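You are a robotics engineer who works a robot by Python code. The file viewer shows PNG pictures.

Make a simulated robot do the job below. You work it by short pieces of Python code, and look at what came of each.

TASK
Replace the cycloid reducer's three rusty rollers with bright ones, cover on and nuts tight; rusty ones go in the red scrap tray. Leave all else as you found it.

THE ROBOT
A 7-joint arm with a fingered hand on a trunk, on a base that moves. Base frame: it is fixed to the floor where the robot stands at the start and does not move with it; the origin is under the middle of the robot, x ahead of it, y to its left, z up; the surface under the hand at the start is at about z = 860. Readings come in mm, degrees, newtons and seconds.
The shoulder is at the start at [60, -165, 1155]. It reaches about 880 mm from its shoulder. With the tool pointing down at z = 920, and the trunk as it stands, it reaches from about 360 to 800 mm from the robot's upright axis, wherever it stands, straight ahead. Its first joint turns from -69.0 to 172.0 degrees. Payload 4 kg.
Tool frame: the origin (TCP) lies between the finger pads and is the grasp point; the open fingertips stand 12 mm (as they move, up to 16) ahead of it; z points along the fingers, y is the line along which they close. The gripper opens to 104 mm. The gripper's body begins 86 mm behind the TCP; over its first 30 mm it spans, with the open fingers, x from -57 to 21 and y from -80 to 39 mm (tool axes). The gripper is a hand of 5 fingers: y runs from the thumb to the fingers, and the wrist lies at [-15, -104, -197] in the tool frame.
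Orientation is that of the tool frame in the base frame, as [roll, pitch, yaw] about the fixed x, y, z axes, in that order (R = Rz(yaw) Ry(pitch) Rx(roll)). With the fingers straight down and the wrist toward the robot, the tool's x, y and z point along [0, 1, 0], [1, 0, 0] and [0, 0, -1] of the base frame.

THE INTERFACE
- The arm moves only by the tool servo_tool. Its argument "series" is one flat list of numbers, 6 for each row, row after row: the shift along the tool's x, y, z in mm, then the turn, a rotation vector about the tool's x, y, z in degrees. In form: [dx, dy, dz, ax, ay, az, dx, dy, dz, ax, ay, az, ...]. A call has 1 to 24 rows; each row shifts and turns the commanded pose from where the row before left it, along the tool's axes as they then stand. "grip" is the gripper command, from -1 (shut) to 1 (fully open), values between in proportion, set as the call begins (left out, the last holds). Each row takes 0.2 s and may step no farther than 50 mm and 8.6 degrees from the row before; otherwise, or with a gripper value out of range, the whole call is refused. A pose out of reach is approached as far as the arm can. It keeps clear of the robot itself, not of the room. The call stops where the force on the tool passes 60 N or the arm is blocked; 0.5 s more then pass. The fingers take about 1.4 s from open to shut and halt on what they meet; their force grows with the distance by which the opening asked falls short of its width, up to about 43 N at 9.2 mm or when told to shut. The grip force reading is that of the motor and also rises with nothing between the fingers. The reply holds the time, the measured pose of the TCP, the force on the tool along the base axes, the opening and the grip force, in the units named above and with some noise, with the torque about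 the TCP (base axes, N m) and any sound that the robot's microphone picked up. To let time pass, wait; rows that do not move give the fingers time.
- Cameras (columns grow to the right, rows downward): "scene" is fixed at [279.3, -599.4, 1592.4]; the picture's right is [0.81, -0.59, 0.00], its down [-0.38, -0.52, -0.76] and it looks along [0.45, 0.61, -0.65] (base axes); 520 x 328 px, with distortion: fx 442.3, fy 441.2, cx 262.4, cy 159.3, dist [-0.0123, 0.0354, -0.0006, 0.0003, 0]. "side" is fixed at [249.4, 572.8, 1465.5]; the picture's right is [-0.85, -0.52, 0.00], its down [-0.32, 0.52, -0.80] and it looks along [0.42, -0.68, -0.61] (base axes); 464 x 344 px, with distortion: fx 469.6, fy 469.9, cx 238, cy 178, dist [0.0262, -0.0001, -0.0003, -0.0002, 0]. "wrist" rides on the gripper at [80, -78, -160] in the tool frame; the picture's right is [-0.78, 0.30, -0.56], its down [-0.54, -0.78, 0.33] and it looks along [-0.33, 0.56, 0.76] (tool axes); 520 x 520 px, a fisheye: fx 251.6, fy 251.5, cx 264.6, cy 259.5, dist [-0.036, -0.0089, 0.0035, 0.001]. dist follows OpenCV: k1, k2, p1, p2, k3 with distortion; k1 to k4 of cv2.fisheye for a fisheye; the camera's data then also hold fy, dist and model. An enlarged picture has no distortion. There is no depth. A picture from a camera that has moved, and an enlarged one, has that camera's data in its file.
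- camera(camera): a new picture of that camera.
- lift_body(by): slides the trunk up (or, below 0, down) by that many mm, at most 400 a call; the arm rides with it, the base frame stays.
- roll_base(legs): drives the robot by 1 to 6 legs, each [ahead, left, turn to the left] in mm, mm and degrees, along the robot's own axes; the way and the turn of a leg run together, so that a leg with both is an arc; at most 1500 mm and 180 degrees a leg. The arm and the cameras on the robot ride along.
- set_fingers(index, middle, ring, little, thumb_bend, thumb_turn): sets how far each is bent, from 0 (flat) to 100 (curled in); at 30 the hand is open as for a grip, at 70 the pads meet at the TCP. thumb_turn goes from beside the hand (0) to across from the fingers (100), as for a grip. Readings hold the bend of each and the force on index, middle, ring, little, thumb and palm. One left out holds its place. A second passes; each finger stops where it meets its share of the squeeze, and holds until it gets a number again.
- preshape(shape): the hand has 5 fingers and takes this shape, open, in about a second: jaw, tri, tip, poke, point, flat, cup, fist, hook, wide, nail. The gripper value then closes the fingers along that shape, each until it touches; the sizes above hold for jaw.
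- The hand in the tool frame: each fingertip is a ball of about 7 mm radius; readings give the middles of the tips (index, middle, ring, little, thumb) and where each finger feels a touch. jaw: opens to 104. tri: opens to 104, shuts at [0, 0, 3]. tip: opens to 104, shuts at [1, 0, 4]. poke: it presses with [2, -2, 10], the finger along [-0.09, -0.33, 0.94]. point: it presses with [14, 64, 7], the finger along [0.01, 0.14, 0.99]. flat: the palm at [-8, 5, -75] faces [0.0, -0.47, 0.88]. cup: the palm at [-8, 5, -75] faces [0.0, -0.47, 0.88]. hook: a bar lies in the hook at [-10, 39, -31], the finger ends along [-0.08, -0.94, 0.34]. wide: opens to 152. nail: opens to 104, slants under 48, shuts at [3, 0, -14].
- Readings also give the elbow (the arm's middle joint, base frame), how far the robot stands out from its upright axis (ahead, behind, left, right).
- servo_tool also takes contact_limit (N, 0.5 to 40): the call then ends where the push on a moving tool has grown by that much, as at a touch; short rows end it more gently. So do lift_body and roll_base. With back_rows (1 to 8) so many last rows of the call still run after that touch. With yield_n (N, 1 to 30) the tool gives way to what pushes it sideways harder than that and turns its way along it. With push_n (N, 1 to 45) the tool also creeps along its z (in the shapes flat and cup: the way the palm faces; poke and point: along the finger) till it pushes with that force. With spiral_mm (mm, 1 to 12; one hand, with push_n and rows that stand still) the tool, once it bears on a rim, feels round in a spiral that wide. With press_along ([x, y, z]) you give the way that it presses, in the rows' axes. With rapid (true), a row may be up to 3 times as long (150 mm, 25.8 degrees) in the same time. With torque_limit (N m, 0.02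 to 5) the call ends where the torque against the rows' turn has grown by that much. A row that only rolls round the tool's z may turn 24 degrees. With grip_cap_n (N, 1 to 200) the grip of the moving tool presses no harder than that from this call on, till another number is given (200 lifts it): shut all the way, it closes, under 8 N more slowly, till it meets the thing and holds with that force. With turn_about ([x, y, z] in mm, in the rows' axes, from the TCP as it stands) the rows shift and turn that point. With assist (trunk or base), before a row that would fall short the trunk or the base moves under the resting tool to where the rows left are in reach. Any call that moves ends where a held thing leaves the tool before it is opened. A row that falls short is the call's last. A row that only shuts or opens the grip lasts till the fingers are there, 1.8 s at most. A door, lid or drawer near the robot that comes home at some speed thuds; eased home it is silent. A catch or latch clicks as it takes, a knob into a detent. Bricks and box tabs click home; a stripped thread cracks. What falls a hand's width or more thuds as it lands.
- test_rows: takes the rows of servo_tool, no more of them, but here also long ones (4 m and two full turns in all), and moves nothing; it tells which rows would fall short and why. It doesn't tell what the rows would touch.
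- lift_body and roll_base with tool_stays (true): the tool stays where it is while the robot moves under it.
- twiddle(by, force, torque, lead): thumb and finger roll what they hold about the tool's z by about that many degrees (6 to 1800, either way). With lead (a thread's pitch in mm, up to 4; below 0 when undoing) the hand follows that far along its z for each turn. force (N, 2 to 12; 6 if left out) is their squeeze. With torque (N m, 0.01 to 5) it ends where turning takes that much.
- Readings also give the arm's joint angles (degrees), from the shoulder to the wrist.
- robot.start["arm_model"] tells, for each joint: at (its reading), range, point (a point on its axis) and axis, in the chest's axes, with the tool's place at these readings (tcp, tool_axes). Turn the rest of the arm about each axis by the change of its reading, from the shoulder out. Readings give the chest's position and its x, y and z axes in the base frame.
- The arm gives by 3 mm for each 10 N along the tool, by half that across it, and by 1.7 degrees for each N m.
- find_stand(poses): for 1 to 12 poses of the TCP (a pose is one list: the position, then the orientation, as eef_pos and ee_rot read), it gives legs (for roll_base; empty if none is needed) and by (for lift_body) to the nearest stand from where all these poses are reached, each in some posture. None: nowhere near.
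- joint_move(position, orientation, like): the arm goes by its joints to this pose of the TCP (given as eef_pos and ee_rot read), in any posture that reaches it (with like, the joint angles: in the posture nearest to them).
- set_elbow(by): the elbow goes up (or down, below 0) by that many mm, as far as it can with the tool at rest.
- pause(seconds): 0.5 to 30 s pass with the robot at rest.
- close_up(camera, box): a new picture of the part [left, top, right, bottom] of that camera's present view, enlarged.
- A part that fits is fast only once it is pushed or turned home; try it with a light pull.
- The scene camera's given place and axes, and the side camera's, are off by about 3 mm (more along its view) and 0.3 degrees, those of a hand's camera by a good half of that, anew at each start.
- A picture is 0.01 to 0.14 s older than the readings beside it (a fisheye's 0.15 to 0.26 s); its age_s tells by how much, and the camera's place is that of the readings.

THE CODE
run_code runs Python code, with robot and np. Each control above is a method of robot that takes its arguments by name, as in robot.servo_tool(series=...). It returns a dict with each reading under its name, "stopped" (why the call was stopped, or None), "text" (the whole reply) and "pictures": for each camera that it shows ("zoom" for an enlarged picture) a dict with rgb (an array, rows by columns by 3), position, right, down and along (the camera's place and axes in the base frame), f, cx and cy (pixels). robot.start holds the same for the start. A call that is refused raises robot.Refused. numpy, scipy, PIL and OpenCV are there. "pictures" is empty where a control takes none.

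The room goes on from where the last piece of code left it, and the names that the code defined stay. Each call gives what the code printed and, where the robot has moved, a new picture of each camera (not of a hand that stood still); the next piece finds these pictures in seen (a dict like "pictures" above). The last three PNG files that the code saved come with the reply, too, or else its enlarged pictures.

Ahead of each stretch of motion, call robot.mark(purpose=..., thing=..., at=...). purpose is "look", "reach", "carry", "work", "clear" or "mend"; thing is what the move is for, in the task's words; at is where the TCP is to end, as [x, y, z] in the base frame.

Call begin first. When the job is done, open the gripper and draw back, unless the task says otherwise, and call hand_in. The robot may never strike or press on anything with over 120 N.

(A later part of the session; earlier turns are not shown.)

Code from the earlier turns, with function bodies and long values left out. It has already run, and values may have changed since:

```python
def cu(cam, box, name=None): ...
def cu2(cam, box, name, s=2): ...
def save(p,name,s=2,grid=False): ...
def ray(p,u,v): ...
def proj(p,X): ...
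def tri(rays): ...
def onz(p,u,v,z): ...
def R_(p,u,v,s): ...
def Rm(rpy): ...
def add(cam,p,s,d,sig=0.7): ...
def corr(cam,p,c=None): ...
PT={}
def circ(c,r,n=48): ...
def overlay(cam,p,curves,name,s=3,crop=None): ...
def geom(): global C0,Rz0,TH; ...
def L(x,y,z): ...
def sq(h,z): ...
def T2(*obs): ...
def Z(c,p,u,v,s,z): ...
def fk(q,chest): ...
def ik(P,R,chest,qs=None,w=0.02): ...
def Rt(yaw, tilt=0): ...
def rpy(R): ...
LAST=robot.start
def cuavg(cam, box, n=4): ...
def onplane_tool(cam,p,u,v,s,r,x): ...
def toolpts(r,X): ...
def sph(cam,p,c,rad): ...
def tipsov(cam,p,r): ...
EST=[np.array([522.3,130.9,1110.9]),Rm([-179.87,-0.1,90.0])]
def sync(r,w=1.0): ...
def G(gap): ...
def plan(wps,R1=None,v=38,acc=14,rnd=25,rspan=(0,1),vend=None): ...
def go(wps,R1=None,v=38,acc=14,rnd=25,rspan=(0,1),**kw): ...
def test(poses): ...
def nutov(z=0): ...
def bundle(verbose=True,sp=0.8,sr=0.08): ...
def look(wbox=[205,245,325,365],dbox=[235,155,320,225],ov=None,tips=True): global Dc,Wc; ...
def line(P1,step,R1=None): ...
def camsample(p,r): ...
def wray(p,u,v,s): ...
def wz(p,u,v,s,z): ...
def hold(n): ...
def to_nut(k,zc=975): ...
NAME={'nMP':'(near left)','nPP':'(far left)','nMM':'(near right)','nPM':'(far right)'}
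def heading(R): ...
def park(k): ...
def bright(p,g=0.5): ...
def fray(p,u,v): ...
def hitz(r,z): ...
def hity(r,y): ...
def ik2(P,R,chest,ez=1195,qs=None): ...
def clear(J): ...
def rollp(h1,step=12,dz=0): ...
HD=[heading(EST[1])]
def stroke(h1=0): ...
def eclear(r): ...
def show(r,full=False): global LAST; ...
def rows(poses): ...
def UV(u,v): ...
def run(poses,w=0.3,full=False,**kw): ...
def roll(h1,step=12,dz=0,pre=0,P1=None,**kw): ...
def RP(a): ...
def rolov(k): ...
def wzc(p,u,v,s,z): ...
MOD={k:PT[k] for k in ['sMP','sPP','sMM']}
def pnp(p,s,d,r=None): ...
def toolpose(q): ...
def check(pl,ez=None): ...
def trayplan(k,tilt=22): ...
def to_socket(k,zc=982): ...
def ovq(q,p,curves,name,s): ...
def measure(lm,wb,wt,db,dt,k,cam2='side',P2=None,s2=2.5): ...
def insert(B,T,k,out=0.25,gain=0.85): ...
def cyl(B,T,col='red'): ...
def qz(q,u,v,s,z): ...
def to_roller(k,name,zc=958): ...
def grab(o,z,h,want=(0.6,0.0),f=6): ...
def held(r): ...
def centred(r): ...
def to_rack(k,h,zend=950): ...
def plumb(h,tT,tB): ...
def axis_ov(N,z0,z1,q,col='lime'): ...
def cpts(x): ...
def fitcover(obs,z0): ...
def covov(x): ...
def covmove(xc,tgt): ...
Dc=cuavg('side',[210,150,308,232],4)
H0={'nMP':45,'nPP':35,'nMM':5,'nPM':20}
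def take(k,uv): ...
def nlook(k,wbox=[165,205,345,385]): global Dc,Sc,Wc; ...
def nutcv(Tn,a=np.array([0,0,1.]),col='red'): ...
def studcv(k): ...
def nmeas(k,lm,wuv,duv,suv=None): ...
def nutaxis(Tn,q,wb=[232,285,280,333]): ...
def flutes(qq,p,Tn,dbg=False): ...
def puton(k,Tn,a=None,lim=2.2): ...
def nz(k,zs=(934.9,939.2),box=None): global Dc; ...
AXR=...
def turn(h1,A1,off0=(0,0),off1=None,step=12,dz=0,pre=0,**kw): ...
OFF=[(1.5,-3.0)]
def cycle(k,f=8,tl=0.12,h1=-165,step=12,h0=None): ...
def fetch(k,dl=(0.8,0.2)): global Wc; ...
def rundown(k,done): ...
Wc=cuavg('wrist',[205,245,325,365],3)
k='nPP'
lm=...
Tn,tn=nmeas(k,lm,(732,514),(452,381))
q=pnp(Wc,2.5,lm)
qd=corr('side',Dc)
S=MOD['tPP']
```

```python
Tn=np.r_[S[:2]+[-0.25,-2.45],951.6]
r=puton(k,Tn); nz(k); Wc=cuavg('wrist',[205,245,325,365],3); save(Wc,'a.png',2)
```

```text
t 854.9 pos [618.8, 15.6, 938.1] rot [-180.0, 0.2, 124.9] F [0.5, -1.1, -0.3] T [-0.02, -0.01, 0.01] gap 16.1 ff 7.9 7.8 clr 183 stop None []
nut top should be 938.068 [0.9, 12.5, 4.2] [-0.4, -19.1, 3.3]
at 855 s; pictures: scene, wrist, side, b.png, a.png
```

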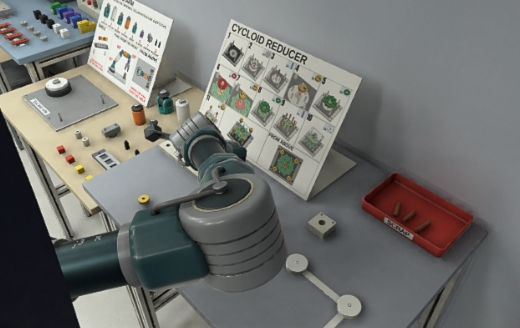

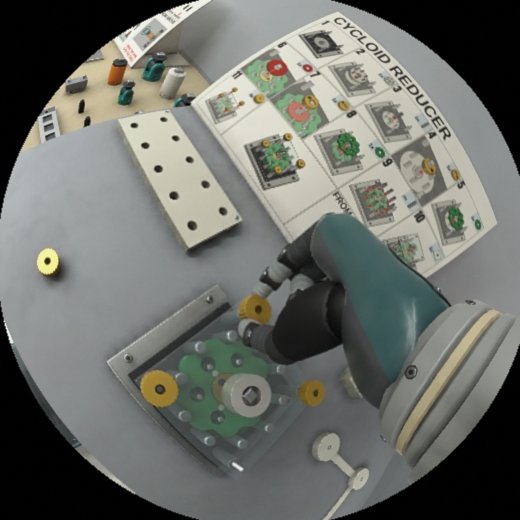

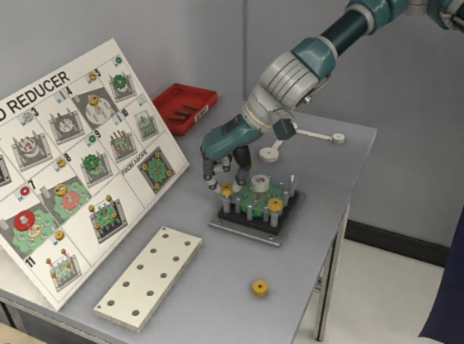

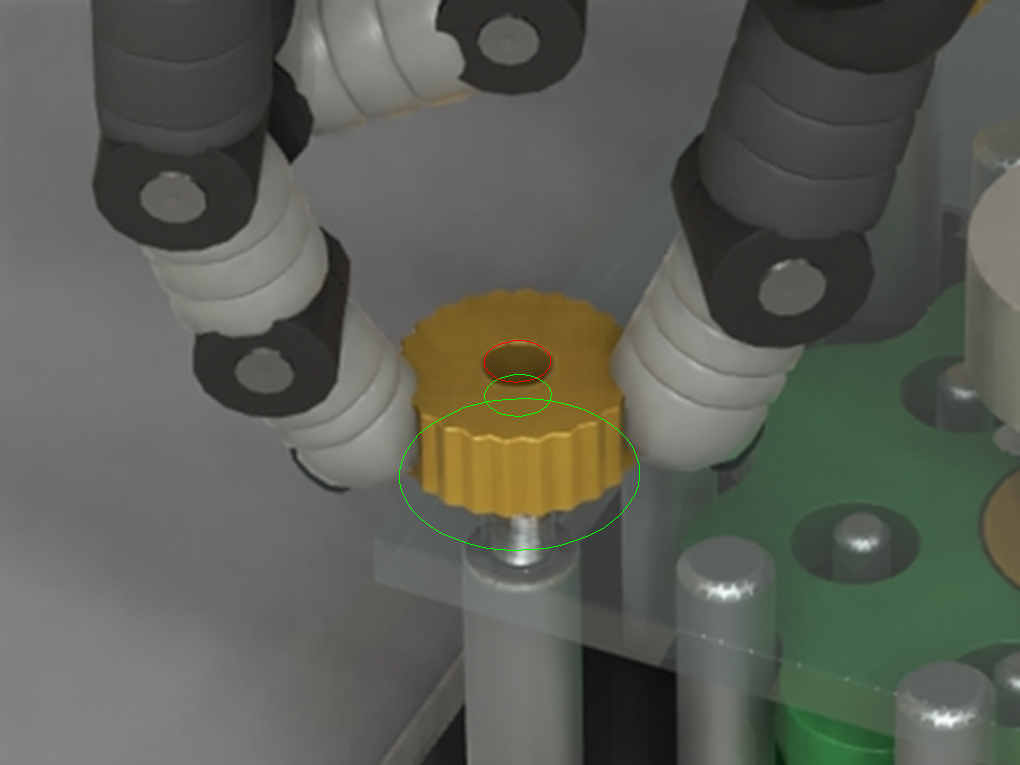

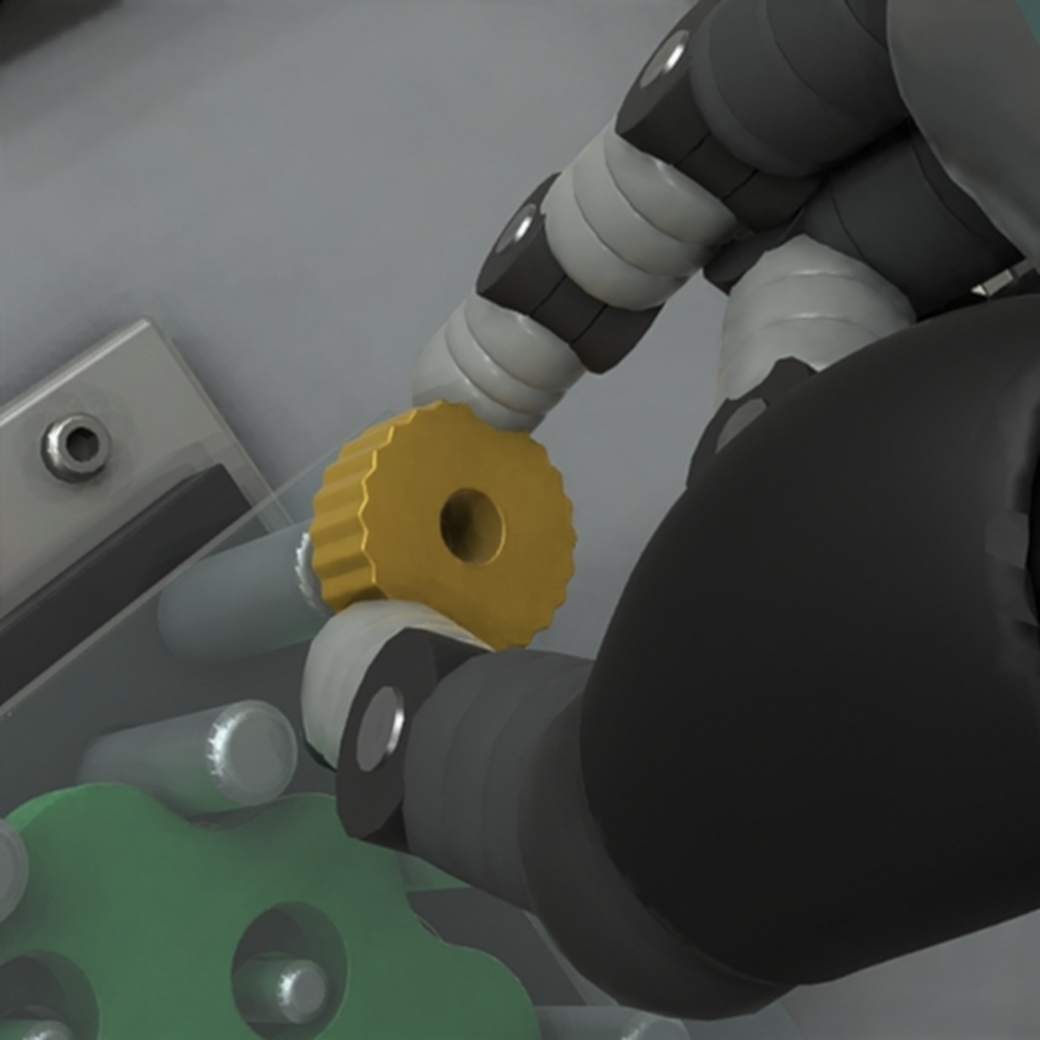

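```python
HD[0]=heading(EST[1]); print(HD,EST[0])
robot.mark(purpose='work',thing='screw on nut '+NAME[k],at=[float(AXR[k][0]),float(AXR[k][1]),935.0])
OFF[0]=(-0.1,-2.5); AXR[k]=np.array([617.4,13.7])
r=turn(-165,AXR[k],OFF[0],dz=-0.5,w=0.1,torque_limit=0.12)
if not r['stopped']: r=cycle(k)
print(EST[0],r['fingertips'][0],r['fingertips'][4])
nz(k); Wc=cuavg('wrist',[205,245,325,365],3); save(Wc,'a.png',2)
```

```text
[np.float64(34.959430830104615)] [618.65  15.74 937.15]
t 858.8 pos [616.7, 13.0, 937.4] rot [179.9, -0.2, -75.3] F [1.6, -0.5, 2.6] T [0.01, 0.01, -0.02] gap 14.4 ff 8.2 8.7 clr 294 stop None []
t 863.4 pos [616.9, 12.6, 935.4] rot [180.0, 0.3, 125.0] F [0.0, -0.2, 0.1] T [0.03, 0.01, -0.01] gap 32.4 ff 0.0 0.0 clr 188 stop None []
t 864.5 pos [617.9, 15.0, 935.4] rot [180.0, 0.3, 125.0] F [1.5, 0.2, 0.9] T [0.01, -0.02, 0.02] gap 17.1 ff 8.2 6.1 clr 190 stop None []
t 868.7 pos [616.4, 13.6, 935.6] rot [179.9, 0.1, -75.1] F [1.2, -1.9, -0.2] T [0.0, 0.01, 0.06] gap 16.0 ff 7.1 7.6 clr 295 stop None []
[616.77  13.92 935.89] [0.6, 14.1, 4.1] [1.2, -16.5, 2.9]
at 869 s; pictures: scene, wrist, side, b.png, a.png
```

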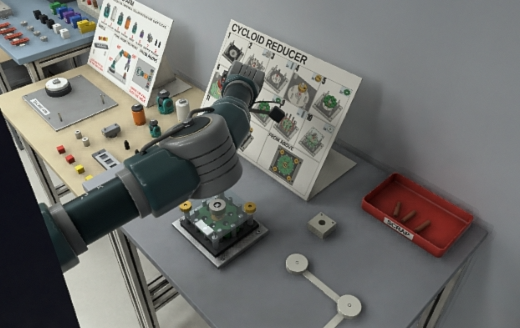

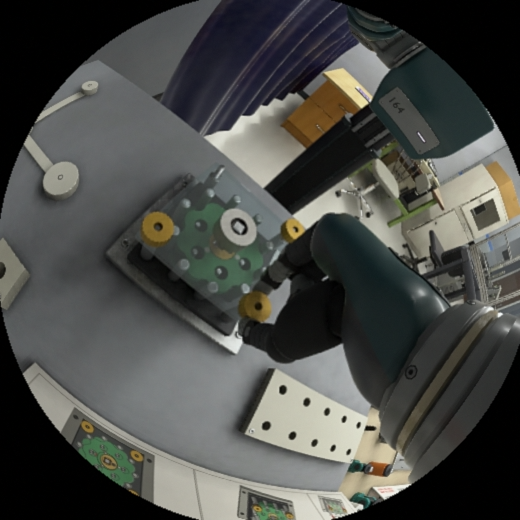

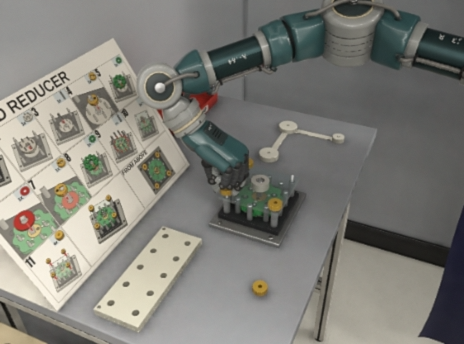

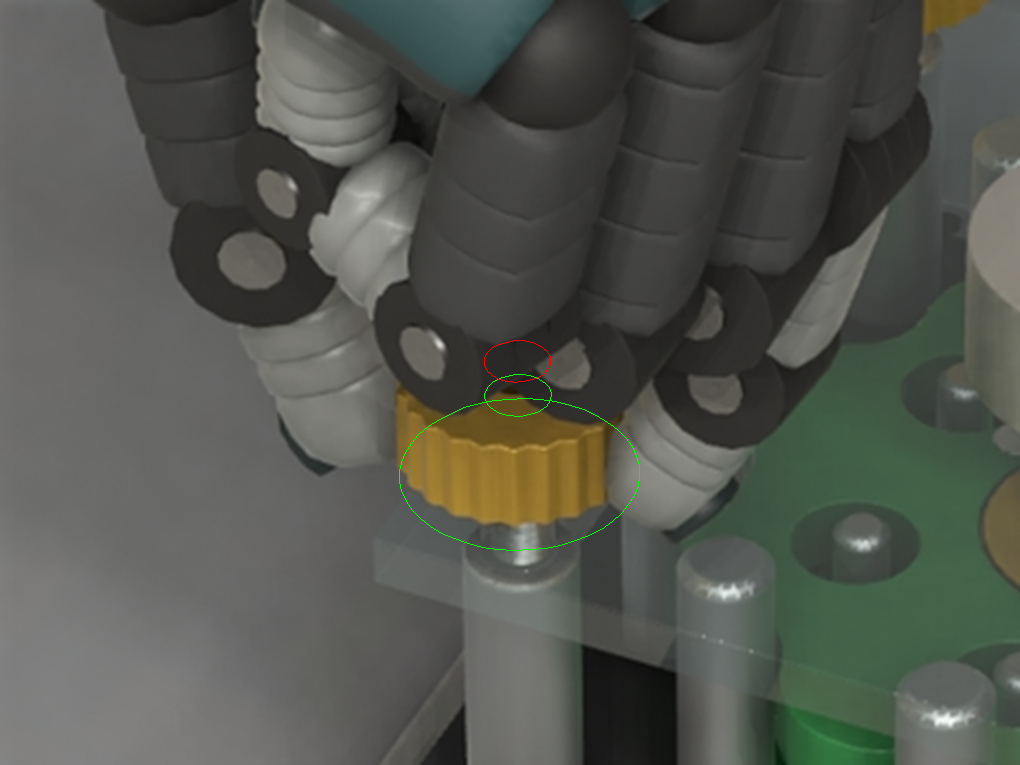

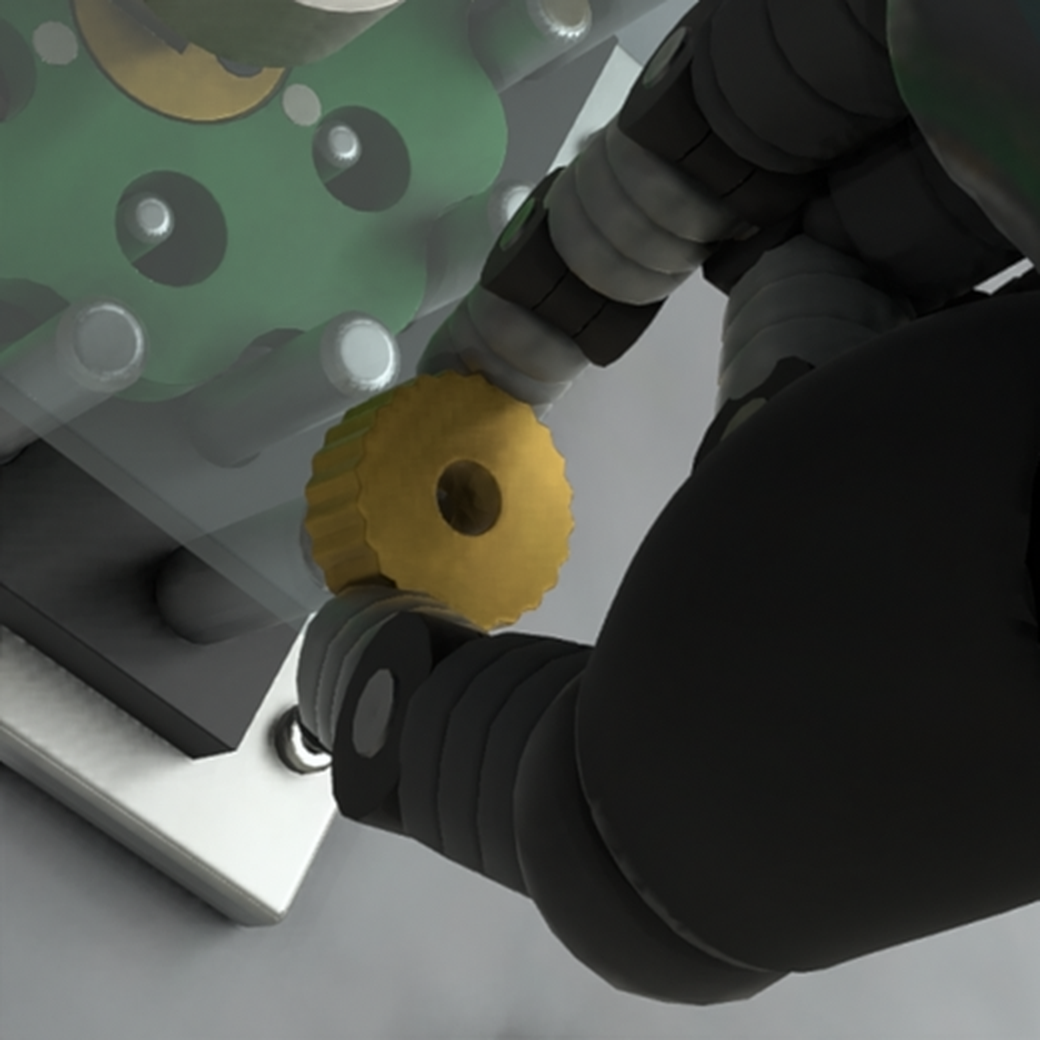

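```python
def cycle(k,f=8,tl=0.12,h1=-165,step=12,z=None):
    r=turn(H0[k],AXR[k],OFF[0],(0.4,-0.5),step=22,pre=2,dz=0 if z is None else z-EST[0][2],grip=G(34),w=0.1); OFF[0]=(0.4,-0.5)
    if r['stopped']: return r
    r=run(hold(1),grip=-1,grip_cap_n=f,w=0.1)
    if r['stopped'] or not held(r): r['stopped']=r['stopped'] or 'not held'; return r
    return turn(h1,AXR[k],OFF[0],dz=-abs(h1-HD[0])/360,step=step,w=0.1,torque_limit=tl)
def rundown(k,done):
    span=H0[k]+165
    while done<1800:
        last=done+span>1480; z=938.9-done/360
        r=cycle(k,f=16,tl=0.18,step=10,z=z) if last else cycle(k,z=z)
        if r['stopped']:
            done+=H0[k]-HD[0]; break
        done+=span
    print('turned',done,'deg; heading',HD[0],EST[0],r['fingertips'][0],r['fingertips'][4],r['finger forces']); return r
r=rundown(k,400)
nz(k); Wc=cuavg('wrist',[205,245,325,365],3); save(Wc,'a.png',2)
```

```text
t 872.7 pos [617.6, 13.5, 938.7] rot [179.8, 0.4, 125.1] F [-0.6, -0.2, -0.4] T [0.02, -0.02, 0.0] gap 32.4 ff 0.1 0.0 clr 192 stop None []
t 873.8 pos [617.6, 13.8, 938.3] rot [179.8, 0.2, 124.9] F [1.4, 2.1, 0.8] T [0.04, 0.0, 0.0] gap 18.2 ff 7.1 5.8 clr 192 stop None []
t 878.0 pos [616.6, 13.5, 936.6] rot [179.9, 0.1, -75.3] F [-1.3, 0.1, 0.1] T [0.0, 0.07, 0.03] gap 20.5 ff 7.4 6.4 clr 294 stop None []
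t 881.9 pos [618.1, 13.6, 937.4] rot [179.7, 0.0, 125.1] F [0.4, 0.6, 0.2] T [-0.04, 0.04, -0.03] gap 34.5 ff 0.0 0.0 clr 190 stop None []
t 884.2 pos [618.2, 13.3, 937.6] rot [179.8, -0.1, 124.9] F [0.1, -2.3, 0.5] T [-0.02, 0.03, -0.03] gap 19.7 ff 5.9 7.2 clr 189 stop None []
t 888.2 pos [616.3, 13.5, 936.9] rot [179.7, -0.2, -75.3] F [2.7, -1.8, 0.0] T [0.04, -0.01, 0.01] gap 19.8 ff 6.0 7.4 clr 294 stop None []
t 892.1 pos [618.9, 13.2, 936.0] rot [179.9, 0.4, 125.1] F [0.5, 0.1, 0.6] T [0.02, 0.01, 0.02] gap 35.7 ff 0.1 0.0 clr 192 stop None []
t 893.8 pos [618.7, 13.3, 935.8] rot [-179.8, 0.3, 125.0] F [0.0, 1.1, 0.2] T [-0.01, 0.02, 0.0] gap 19.0 ff 7.1 7.2 clr 191 stop None []
t 897.8 pos [617.1, 14.7, 935.9] rot [179.4, 0.0, -75.4] F [0.8, -0.5, -0.8] T [-0.01, -0.01, 0.02] gap 19.0 ff 6.2 6.9 clr 295 stop None []
t 902.3 pos [617.5, 13.3, 936.0] rot [-179.9, 0.1, 125.0] F [-0.3, 0.6, 0.4] T [0.01, 0.0, -0.02] gap 35.9 ff 0.0 0.0 clr 188 stop None []
t 903.6 pos [617.7, 13.5, 935.8] rot [-179.9, 0.1, 125.0] F [-0.6, 1.7, 0.5] T [0.03, -0.01, 0.0] gap 22.6 ff 4.7 4.3 clr 188 stop None []
t 907.7 pos [616.7, 14.7, 934.6] rot [179.8, -0.1, -74.9] F [0.4, 1.7, 0.5] T [0.0, -0.01, 0.0] gap 22.2 ff 2.8 3.4 clr 295 stop None []
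t 911.6 pos [617.5, 14.1, 935.6] rot [-180.0, -0.1, 125.1] F [0.2, 0.5, -0.1] T [0.0, -0.05, 0.01] gap 33.7 ff 0.0 0.1 clr 188 stop None []
t 913.1 pos [617.3, 13.6, 936.1] rot [-180.0, -0.1, 124.9] F [-1.7, -0.6, 0.1] T [-0.04, -0.01, -0.02] gap 17.2 ff 4.9 6.6 clr 188 stop None []
t 917.2 pos [616.3, 14.2, 935.7] rot [179.7, -0.1, -75.4] F [1.8, 0.2, 0.4] T [0.0, 0.0, 0.04] gap 16.7 ff 6.2 8.8 clr 296 stop None []
t 921.2 pos [618.6, 13.2, 934.5] rot [-180.0, 0.0, 125.1] F [0.6, 0.7, -0.4] T [0.0, -0.02, 0.01] gap 35.0 ff 0.0 0.0 clr 193 stop None []
t 922.7 pos [618.9, 13.4, 934.2] rot [179.9, -0.2, 125.0] F [-0.7, 2.1, -0.3] T [-0.02, -0.01, 0.02] gap 17.8 ff 12.1 11.3 clr 193 stop None []
t 927.3 pos [617.1, 14.3, 933.2] rot [179.5, 0.0, -75.0] F [-1.4, 0.9, -0.4] T [0.0, 0.01, 0.08] gap 16.3 ff 13.8 12.8 clr 295 stop None []
t 931.3 pos [617.7, 13.9, 933.4] rot [-179.9, 0.1, 125.4] F [-0.3, -0.7, 0.3] T [-0.02, -0.04, 0.0] gap 34.5 ff 0.0 0.0 clr 191 stop None []
t 932.8 pos [616.8, 12.8, 934.7] rot [179.9, -0.2, 124.9] F [1.8, -0.3, 0.2] T [-0.01, -0.07, -0.05] gap 16.6 ff 15.2 12.9 clr 191 stop None []
t 934.9 pos [618.9, 11.6, 934.1] rot [179.8, -0.4, 74.9] F [3.4, -1.5, -1.0] T [0.05, -0.03, 0.21] gap 15.4 ff 18.8 16.1 clr 245 stop stopped in row 7: the torque grew by the amount asked; the commanded pose is now the measured one []
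turned 1650.1013962577304 deg; heading -15.101396257730329 [618.9  11.6 934.1] [-0.1, 13.4, 3.9] [-3.3, -16.8, 2.4] [18.8, 0.1, 0.0, 0.1, 16.1, 0.0]
at 935 s; pictures: scene, wrist, side, b.png, a.png
```

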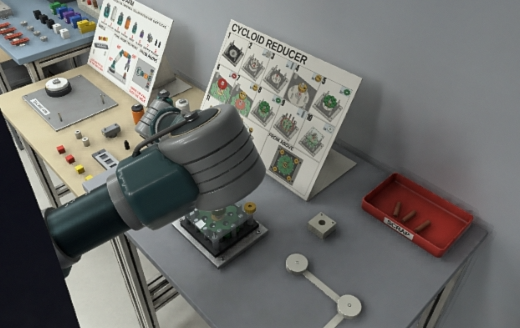

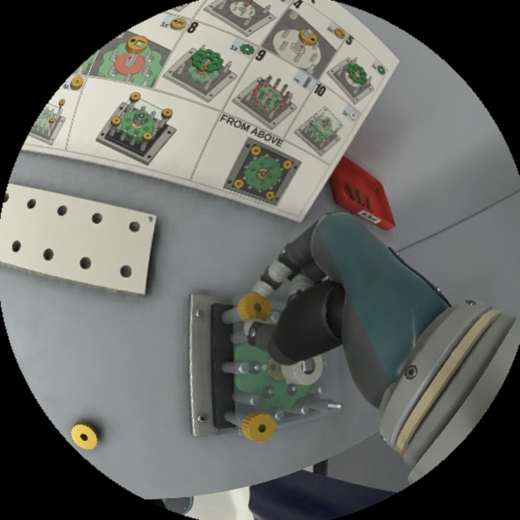

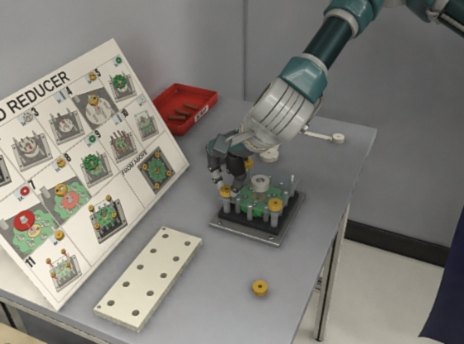

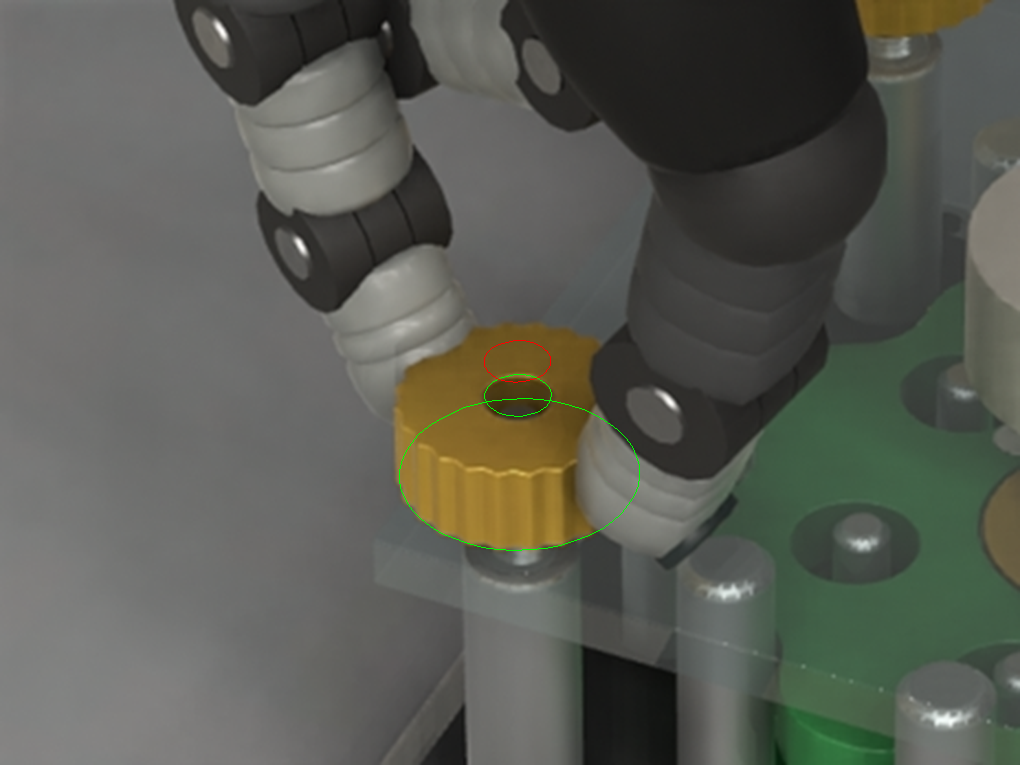

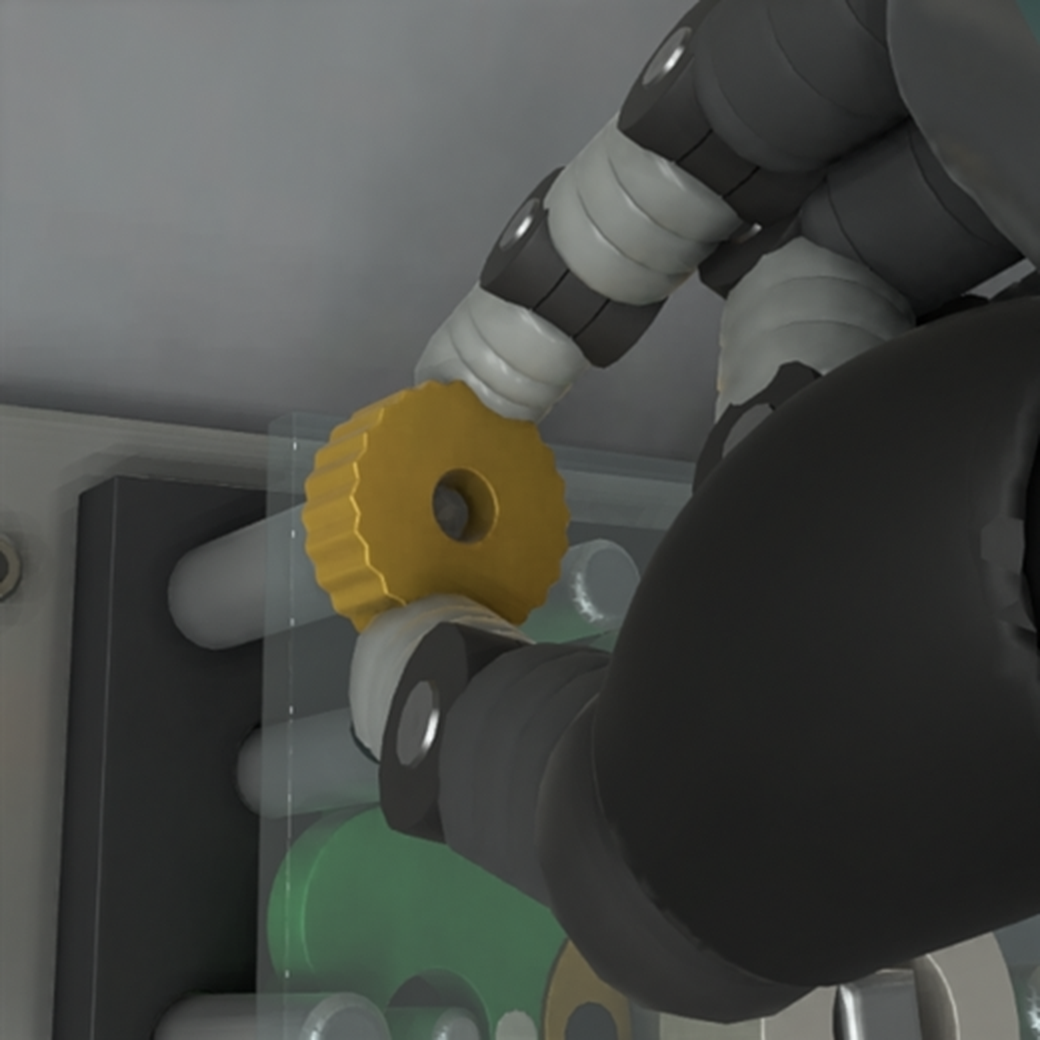

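```python
robot.mark(purpose='clear',thing='nut '+NAME[k]+', tight',at=[float(x) for x in EST[0]])
r=run(hold(3),grip=G(36),w=0.3)
k='nMM'; r=fetch(k); nz('nPP')
```

```text
t 936.8 pos [617.8, 12.2, 933.5] rot [-180.0, 0.0, 74.8] F [-0.1, -0.2, -0.5] T [0.0, 0.01, 0.02] gap 36.3 ff 0.0 0.0 clr 246 stop None []
14 rows; clearance [243, 233, 243, 257, 274, 292, 294, 294] max err 0.0 [ 111.   -1. -124.  122. -128.   65.  -57.]
t 940.1 pos [478.6, 131.8, 874.9] rot [179.9, 0.1, 104.9] F [1.0, 0.3, 1.1] T [-0.01, -0.03, 0.0] gap 36.3 ff 0.1 0.0 clr 294 stop None []
[0.0, 24.8, 4.7] [-0.6, -25.8, 3.0]
at 940 s; pictures: scene, wrist, side, a.png, b.png
```

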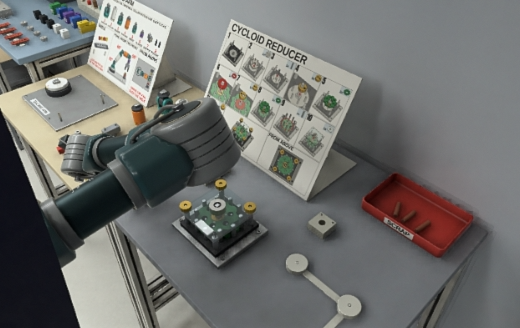

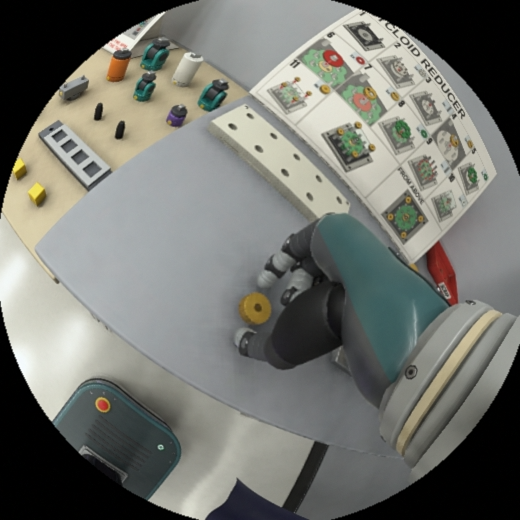

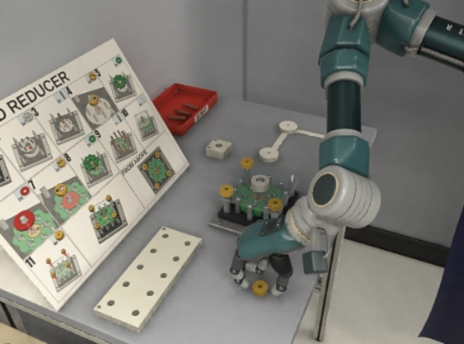

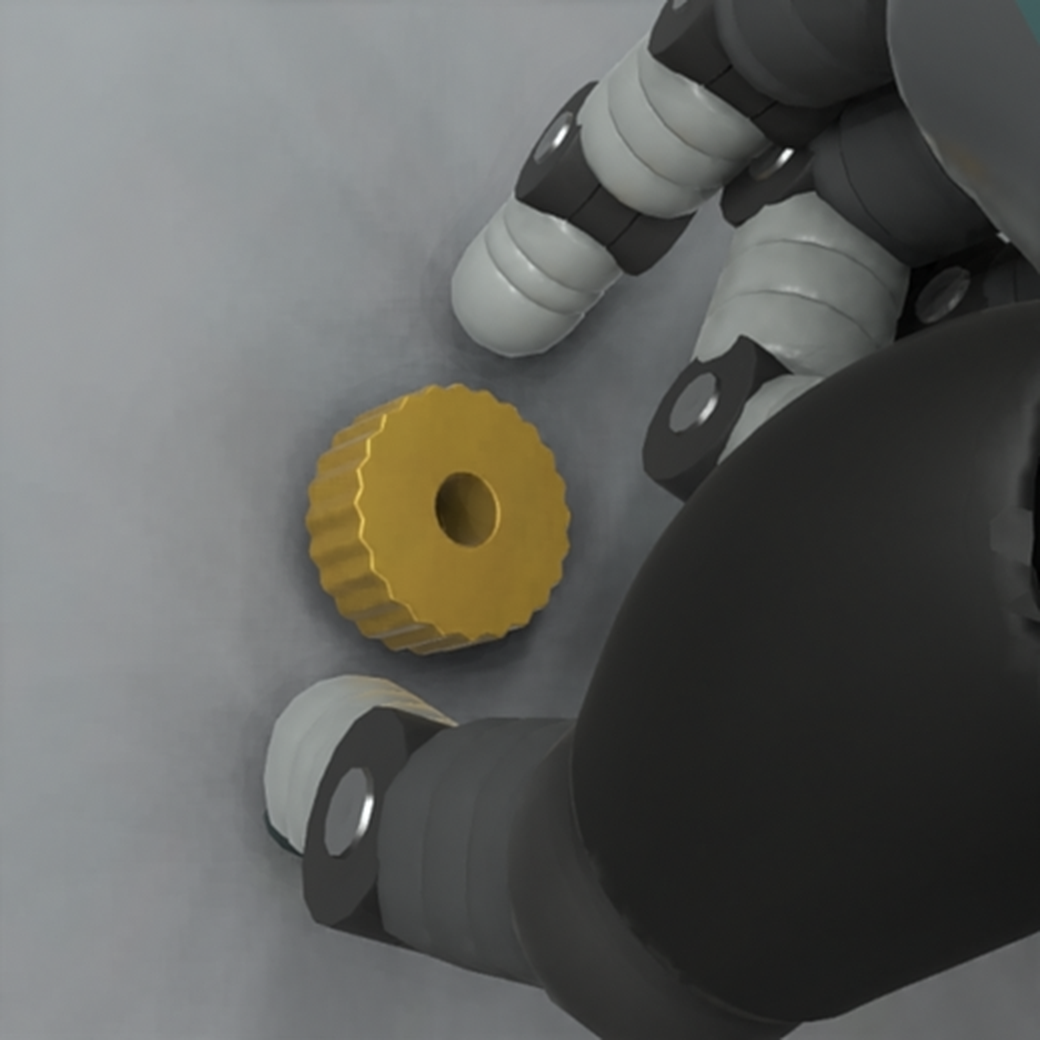

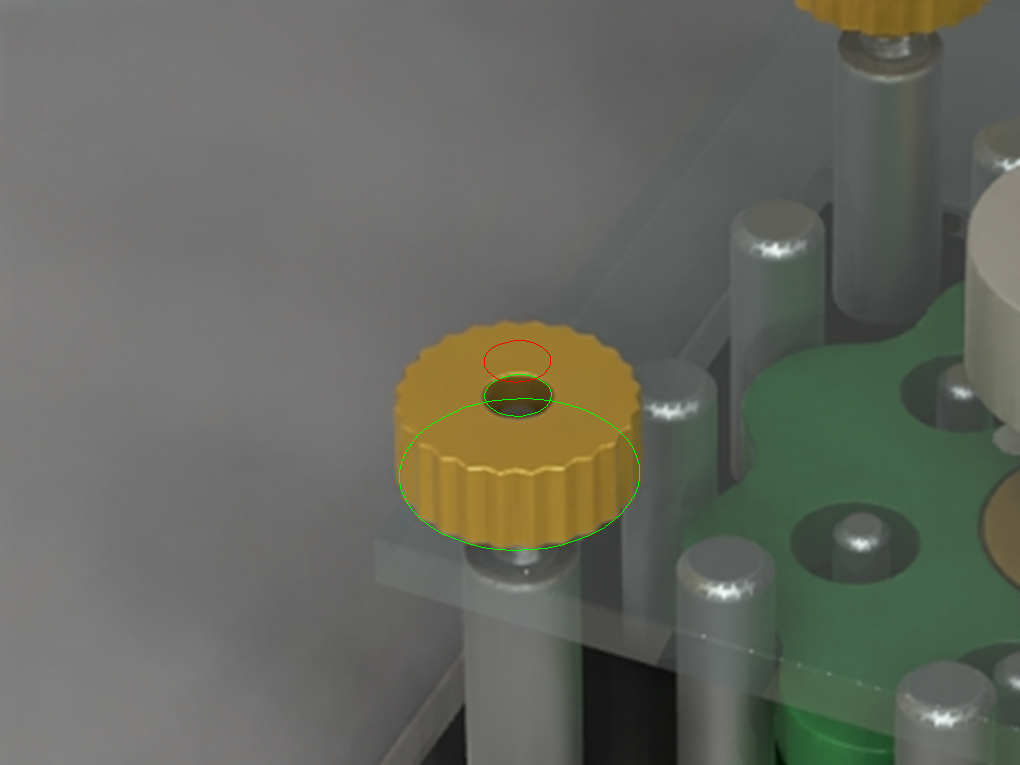

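```python
N=np.r_[AXR['nMM'],940]; qs=np.array(LAST['joint angles']); ch=np.array(LAST['chest position']); print(LAST['elbow'])
res={}
for ez in (LAST['elbow'][2],1260,1220,1180,1140):
    row=[]
    for h in (5,0,-10):
        qq,e,J=ik2(N,Rt(h),ch,ez,qs); row.append((h,int(clear(J)),round(e,1)))
    print(round(ez),row); res[round(ez)]=row[0][1]
if min(res.values())>85:
    r=take(k,(468,510)); nlook(k,[150,165,350,365])
```

```text
[482.1, -168.9, 1229.3]
1229 [(5, 95, np.float64(0.0)), (0, 105, np.float64(0.0)), (-10, 124, np.float64(0.0))]
1260 [(5, 102, np.float64(0.0)), (0, 112, np.float64(0.0)), (-10, 132, np.float64(0.0))]
1220 [(5, 93, np.float64(0.0)), (0, 103, np.float64(0.0)), (-10, 123, np.float64(0.0))]
1180 [(5, 87, np.float64(0.0)), (0, 97, np.float64(0.0)), (-10, 117, np.float64(0.0))]
1140 [(5, 84, np.float64(0.0)), (0, 94, np.float64(0.0)), (-10, 114, np.float64(0.0))]
at 940 s; pictures: none, as the robot has not moved
```

```python
H0['nMM']=3
r=take(k,(468,510)); nlook(k,[140,150,340,350])
```

```text
nut in tool [-0.71 -0.5   0.6 ]
t 940.4 pos [480.9, 132.0, 874.3] rot [-180.0, 0.1, 104.9] F [0.8, -0.8, 0.6] T [-0.02, -0.03, 0.02] gap 36.3 ff 0.1 0.1 clr 294 stop None []
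t 942.1 pos [481.0, 131.9, 874.3] rot [179.9, 0.1, 104.9] F [0.0, 0.8, 0.6] T [0.02, 0.02, 0.01] gap 18.5 ff 7.0 7.1 clr 294 stop None []
[1.5, 16.8, 4.5] [0.5, -14.6, 2.2] [[0.8, 12.5, 4.2], None, None, None, [0.3, -9.9, 4.2]]
17 rows; clearance [290, 285, 276, 250, 216, 175, 129, 94, 95, 95] max err 0.0 [ 109.   51. -113.  135. -126.   72.  -90.]
t 946.7 pos [536.6, -91.5, 953.8] rot [-179.8, 0.2, 92.8] F [-0.2, -0.4, -0.1] T [-0.04, -0.01, 0.03] gap 18.5 ff 6.8 6.7 clr 103 stop None []
[1.5, 16.8, 4.5] [0.5, -14.6, 2.2] [[1.1, 13.0, 4.5], None, None, None, [-0.2, -9.4, 3.6]]
at 947 s; pictures: scene, wrist, side, a.png, b.png, c.png
```

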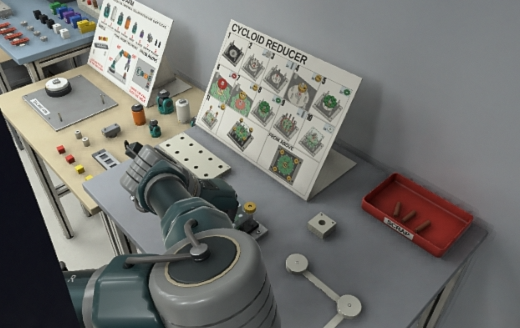

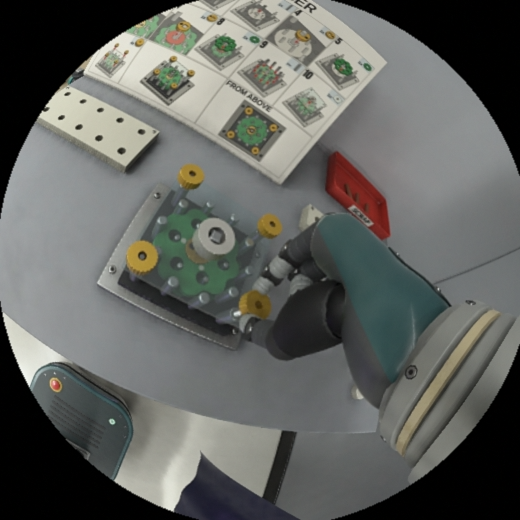

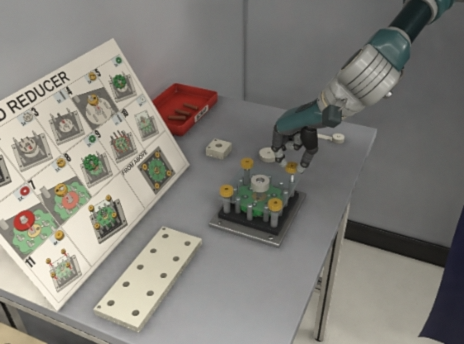

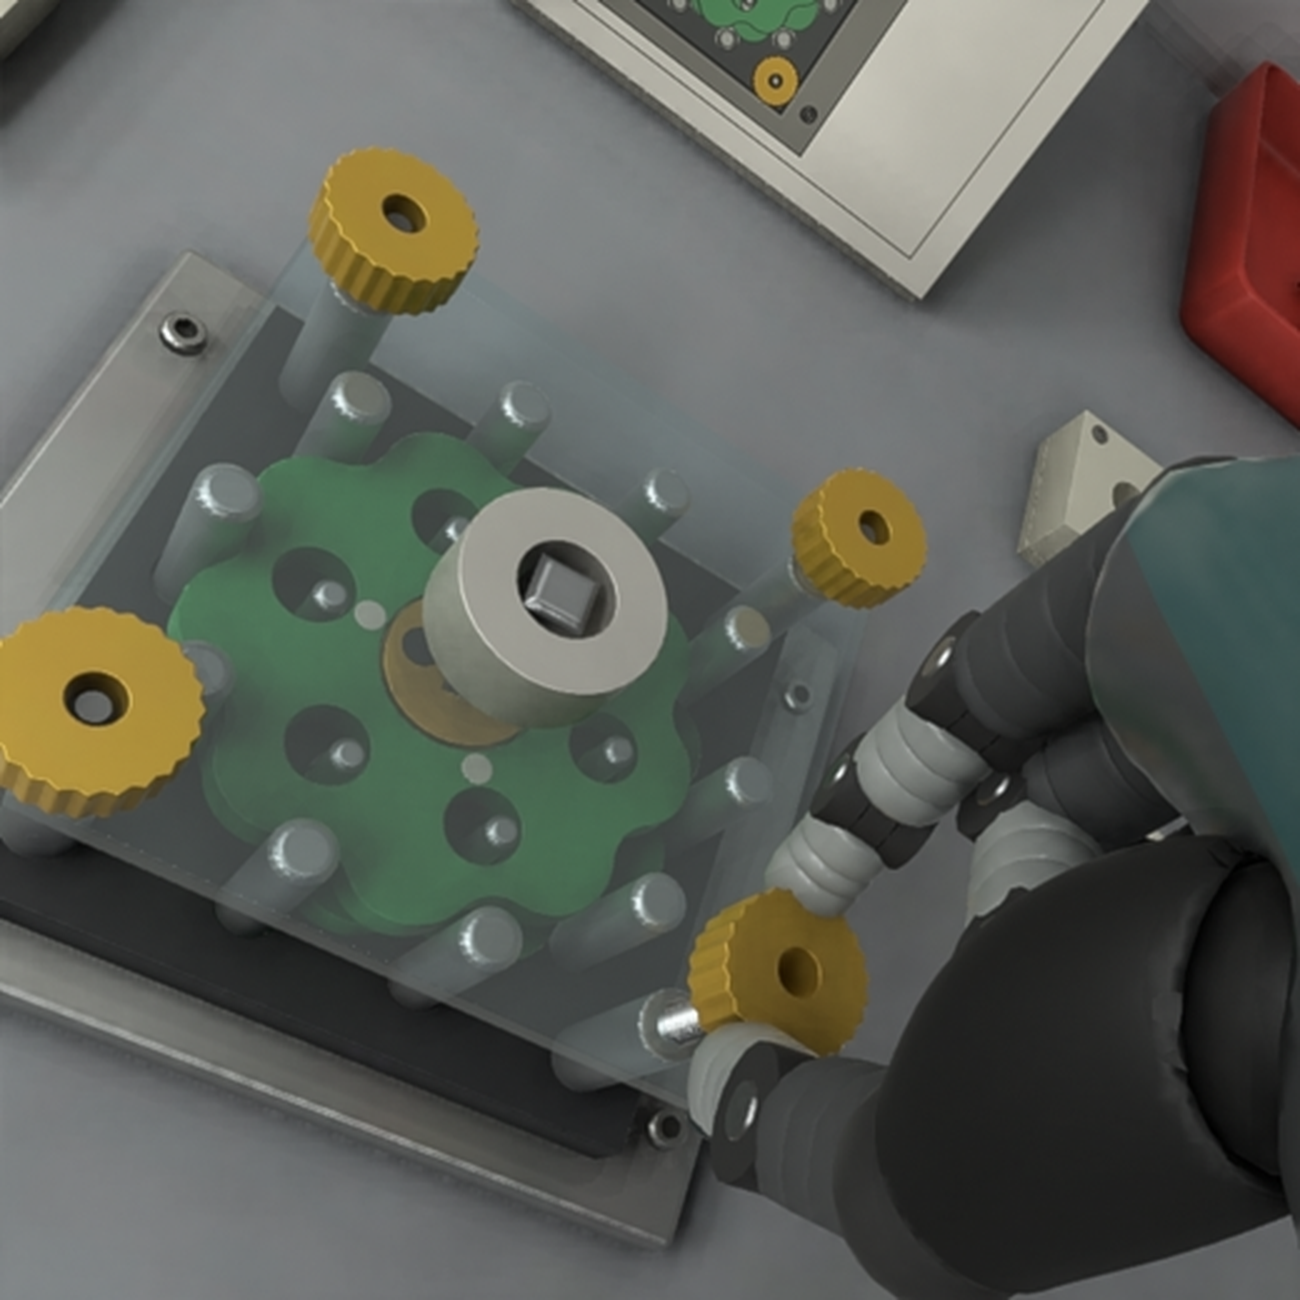

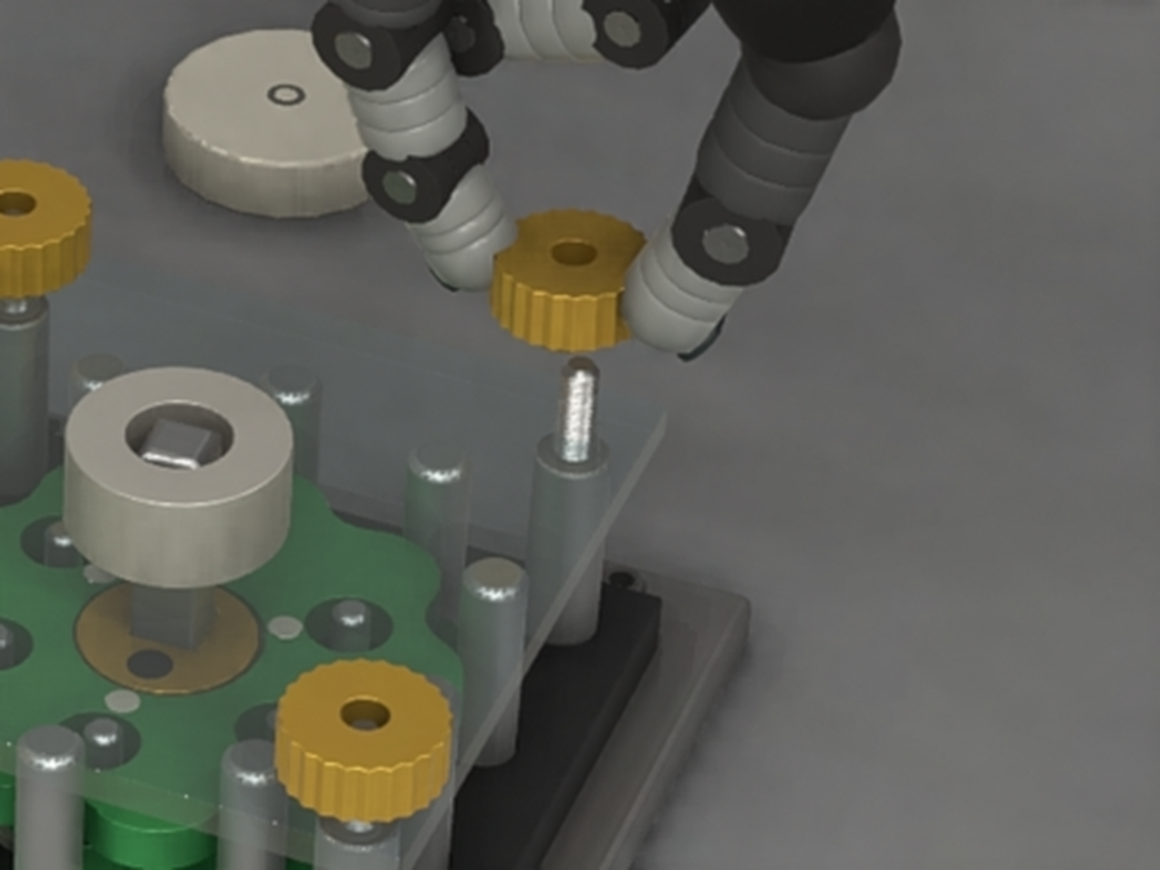

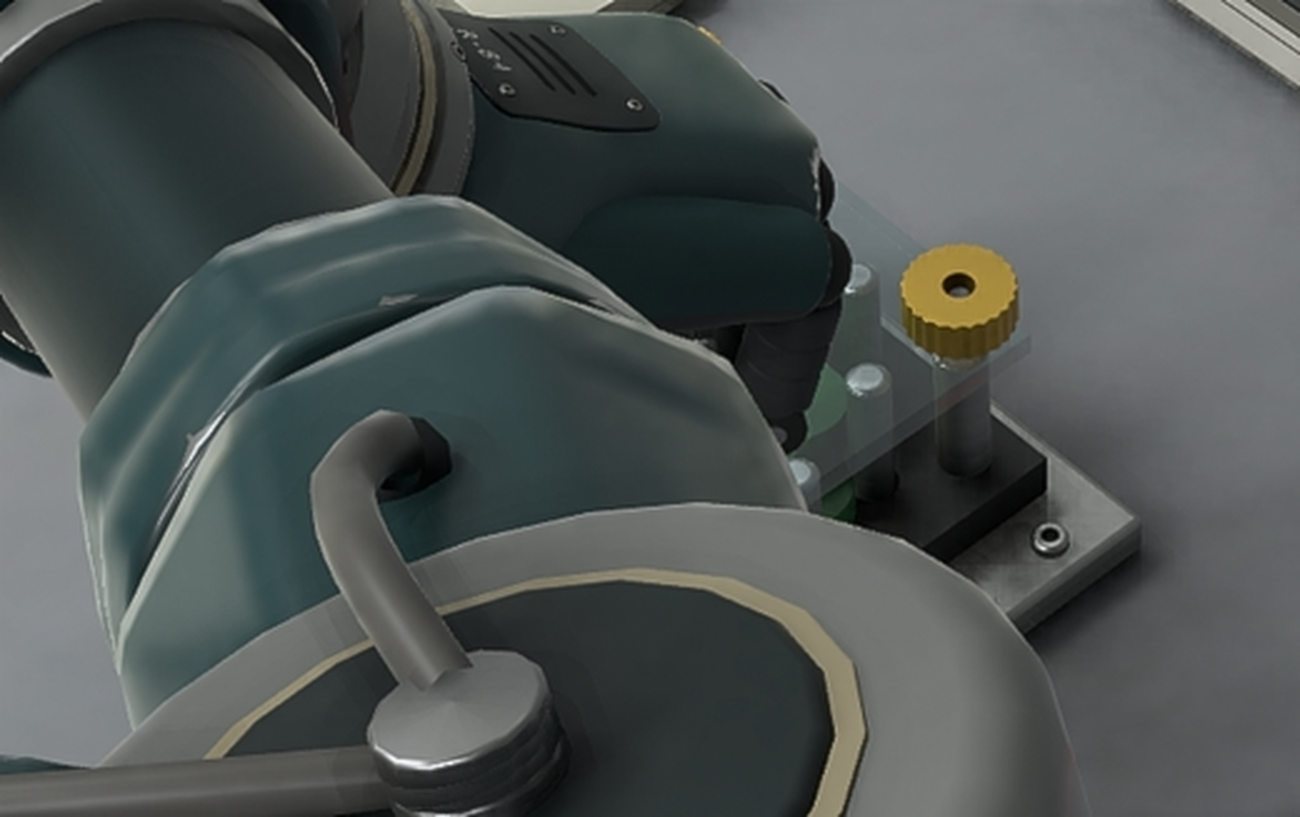

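```python
lm={'sPP':(183,329),'sMM':(669,1127),'nPP':(404,213),'nMP':(96,698),'nPM':(875,526),'r54':(362,395),'r18':(527,403),'r90':(230,489),'r-18':(668,491),'r-54':(749,627),'r-90':(750,779),'r-126':(661,899),'r-162':(495,936),'r162':(309,848),'postMM':(671,1024)}
Tn,tn=nmeas(k,lm,(800,973),(573,251))
q=pnp(Wc,2.5,lm); qd=corr('side',Dc); S=MOD['tMM']
for z in (951,952,953,954): print(z,(qz(q,800,973,2.5,z)-S)[:2],(qz(qd,573,251,2.5,z)-S)[:2])
print('stud top seen from side',(qz(qd,581,364,2.5,932.6)-S)[:2],'post',(qz(qd,572,453,2.5,914.7)-S)[:2])
an=nutaxis(Tn,q)
```

```text
pnp [-1.14  2.53  1.65 -0.04  0.07  0.05] res [ 0.9 -0.1  1.1 -0.5 -0.2 -0.4  0.9  0.  -1.   0.2  0.  -0.3  0.3 -0.4 -0.5  0.6  0.3  0.1  0.4  0.8  0.3  0.2 -0.4 -0.  -1.5 -0.5 -1.3  0.5  0.2  0.1]
nut top [536.95 -91.7  951.8 ] [0.86 0.86] off [2.08 0.07] in tool [ 0.22  2.23 -0.94] tool [534.73 -92.03 950.86] EST [536.74 -92.02 951.7 ]
pnp [-1.14  2.53  1.65 -0.04  0.07  0.05] res [ 0.9 -0.1  1.1 -0.5 -0.2 -0.4  0.9  0.  -1.   0.2  0.  -0.3  0.3 -0.4 -0.5  0.6  0.3  0.1  0.4  0.8  0.3  0.2 -0.4 -0.  -1.5 -0.5 -1.3  0.5  0.2  0.1]
951 [ 1.52 -0.19] [ 3.51 -1.4 ]
952 [1.01 0.29] [ 2.95 -0.11]
953 [0.5  0.77] [2.39 1.18]
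954 [-0.01  1.25] [1.83 2.48]
stud top seen from side [-0.3   0.73] post [ 0.28 -0.15]
wrist [-0.68 -0.73  0.  ] 2.25 30.891006 side [-0.92 -0.4   0.  ] -1.0 1.7573617
lean deg [ 4.01 -6.78]
at 947 s; pictures: a.png, b.png
```

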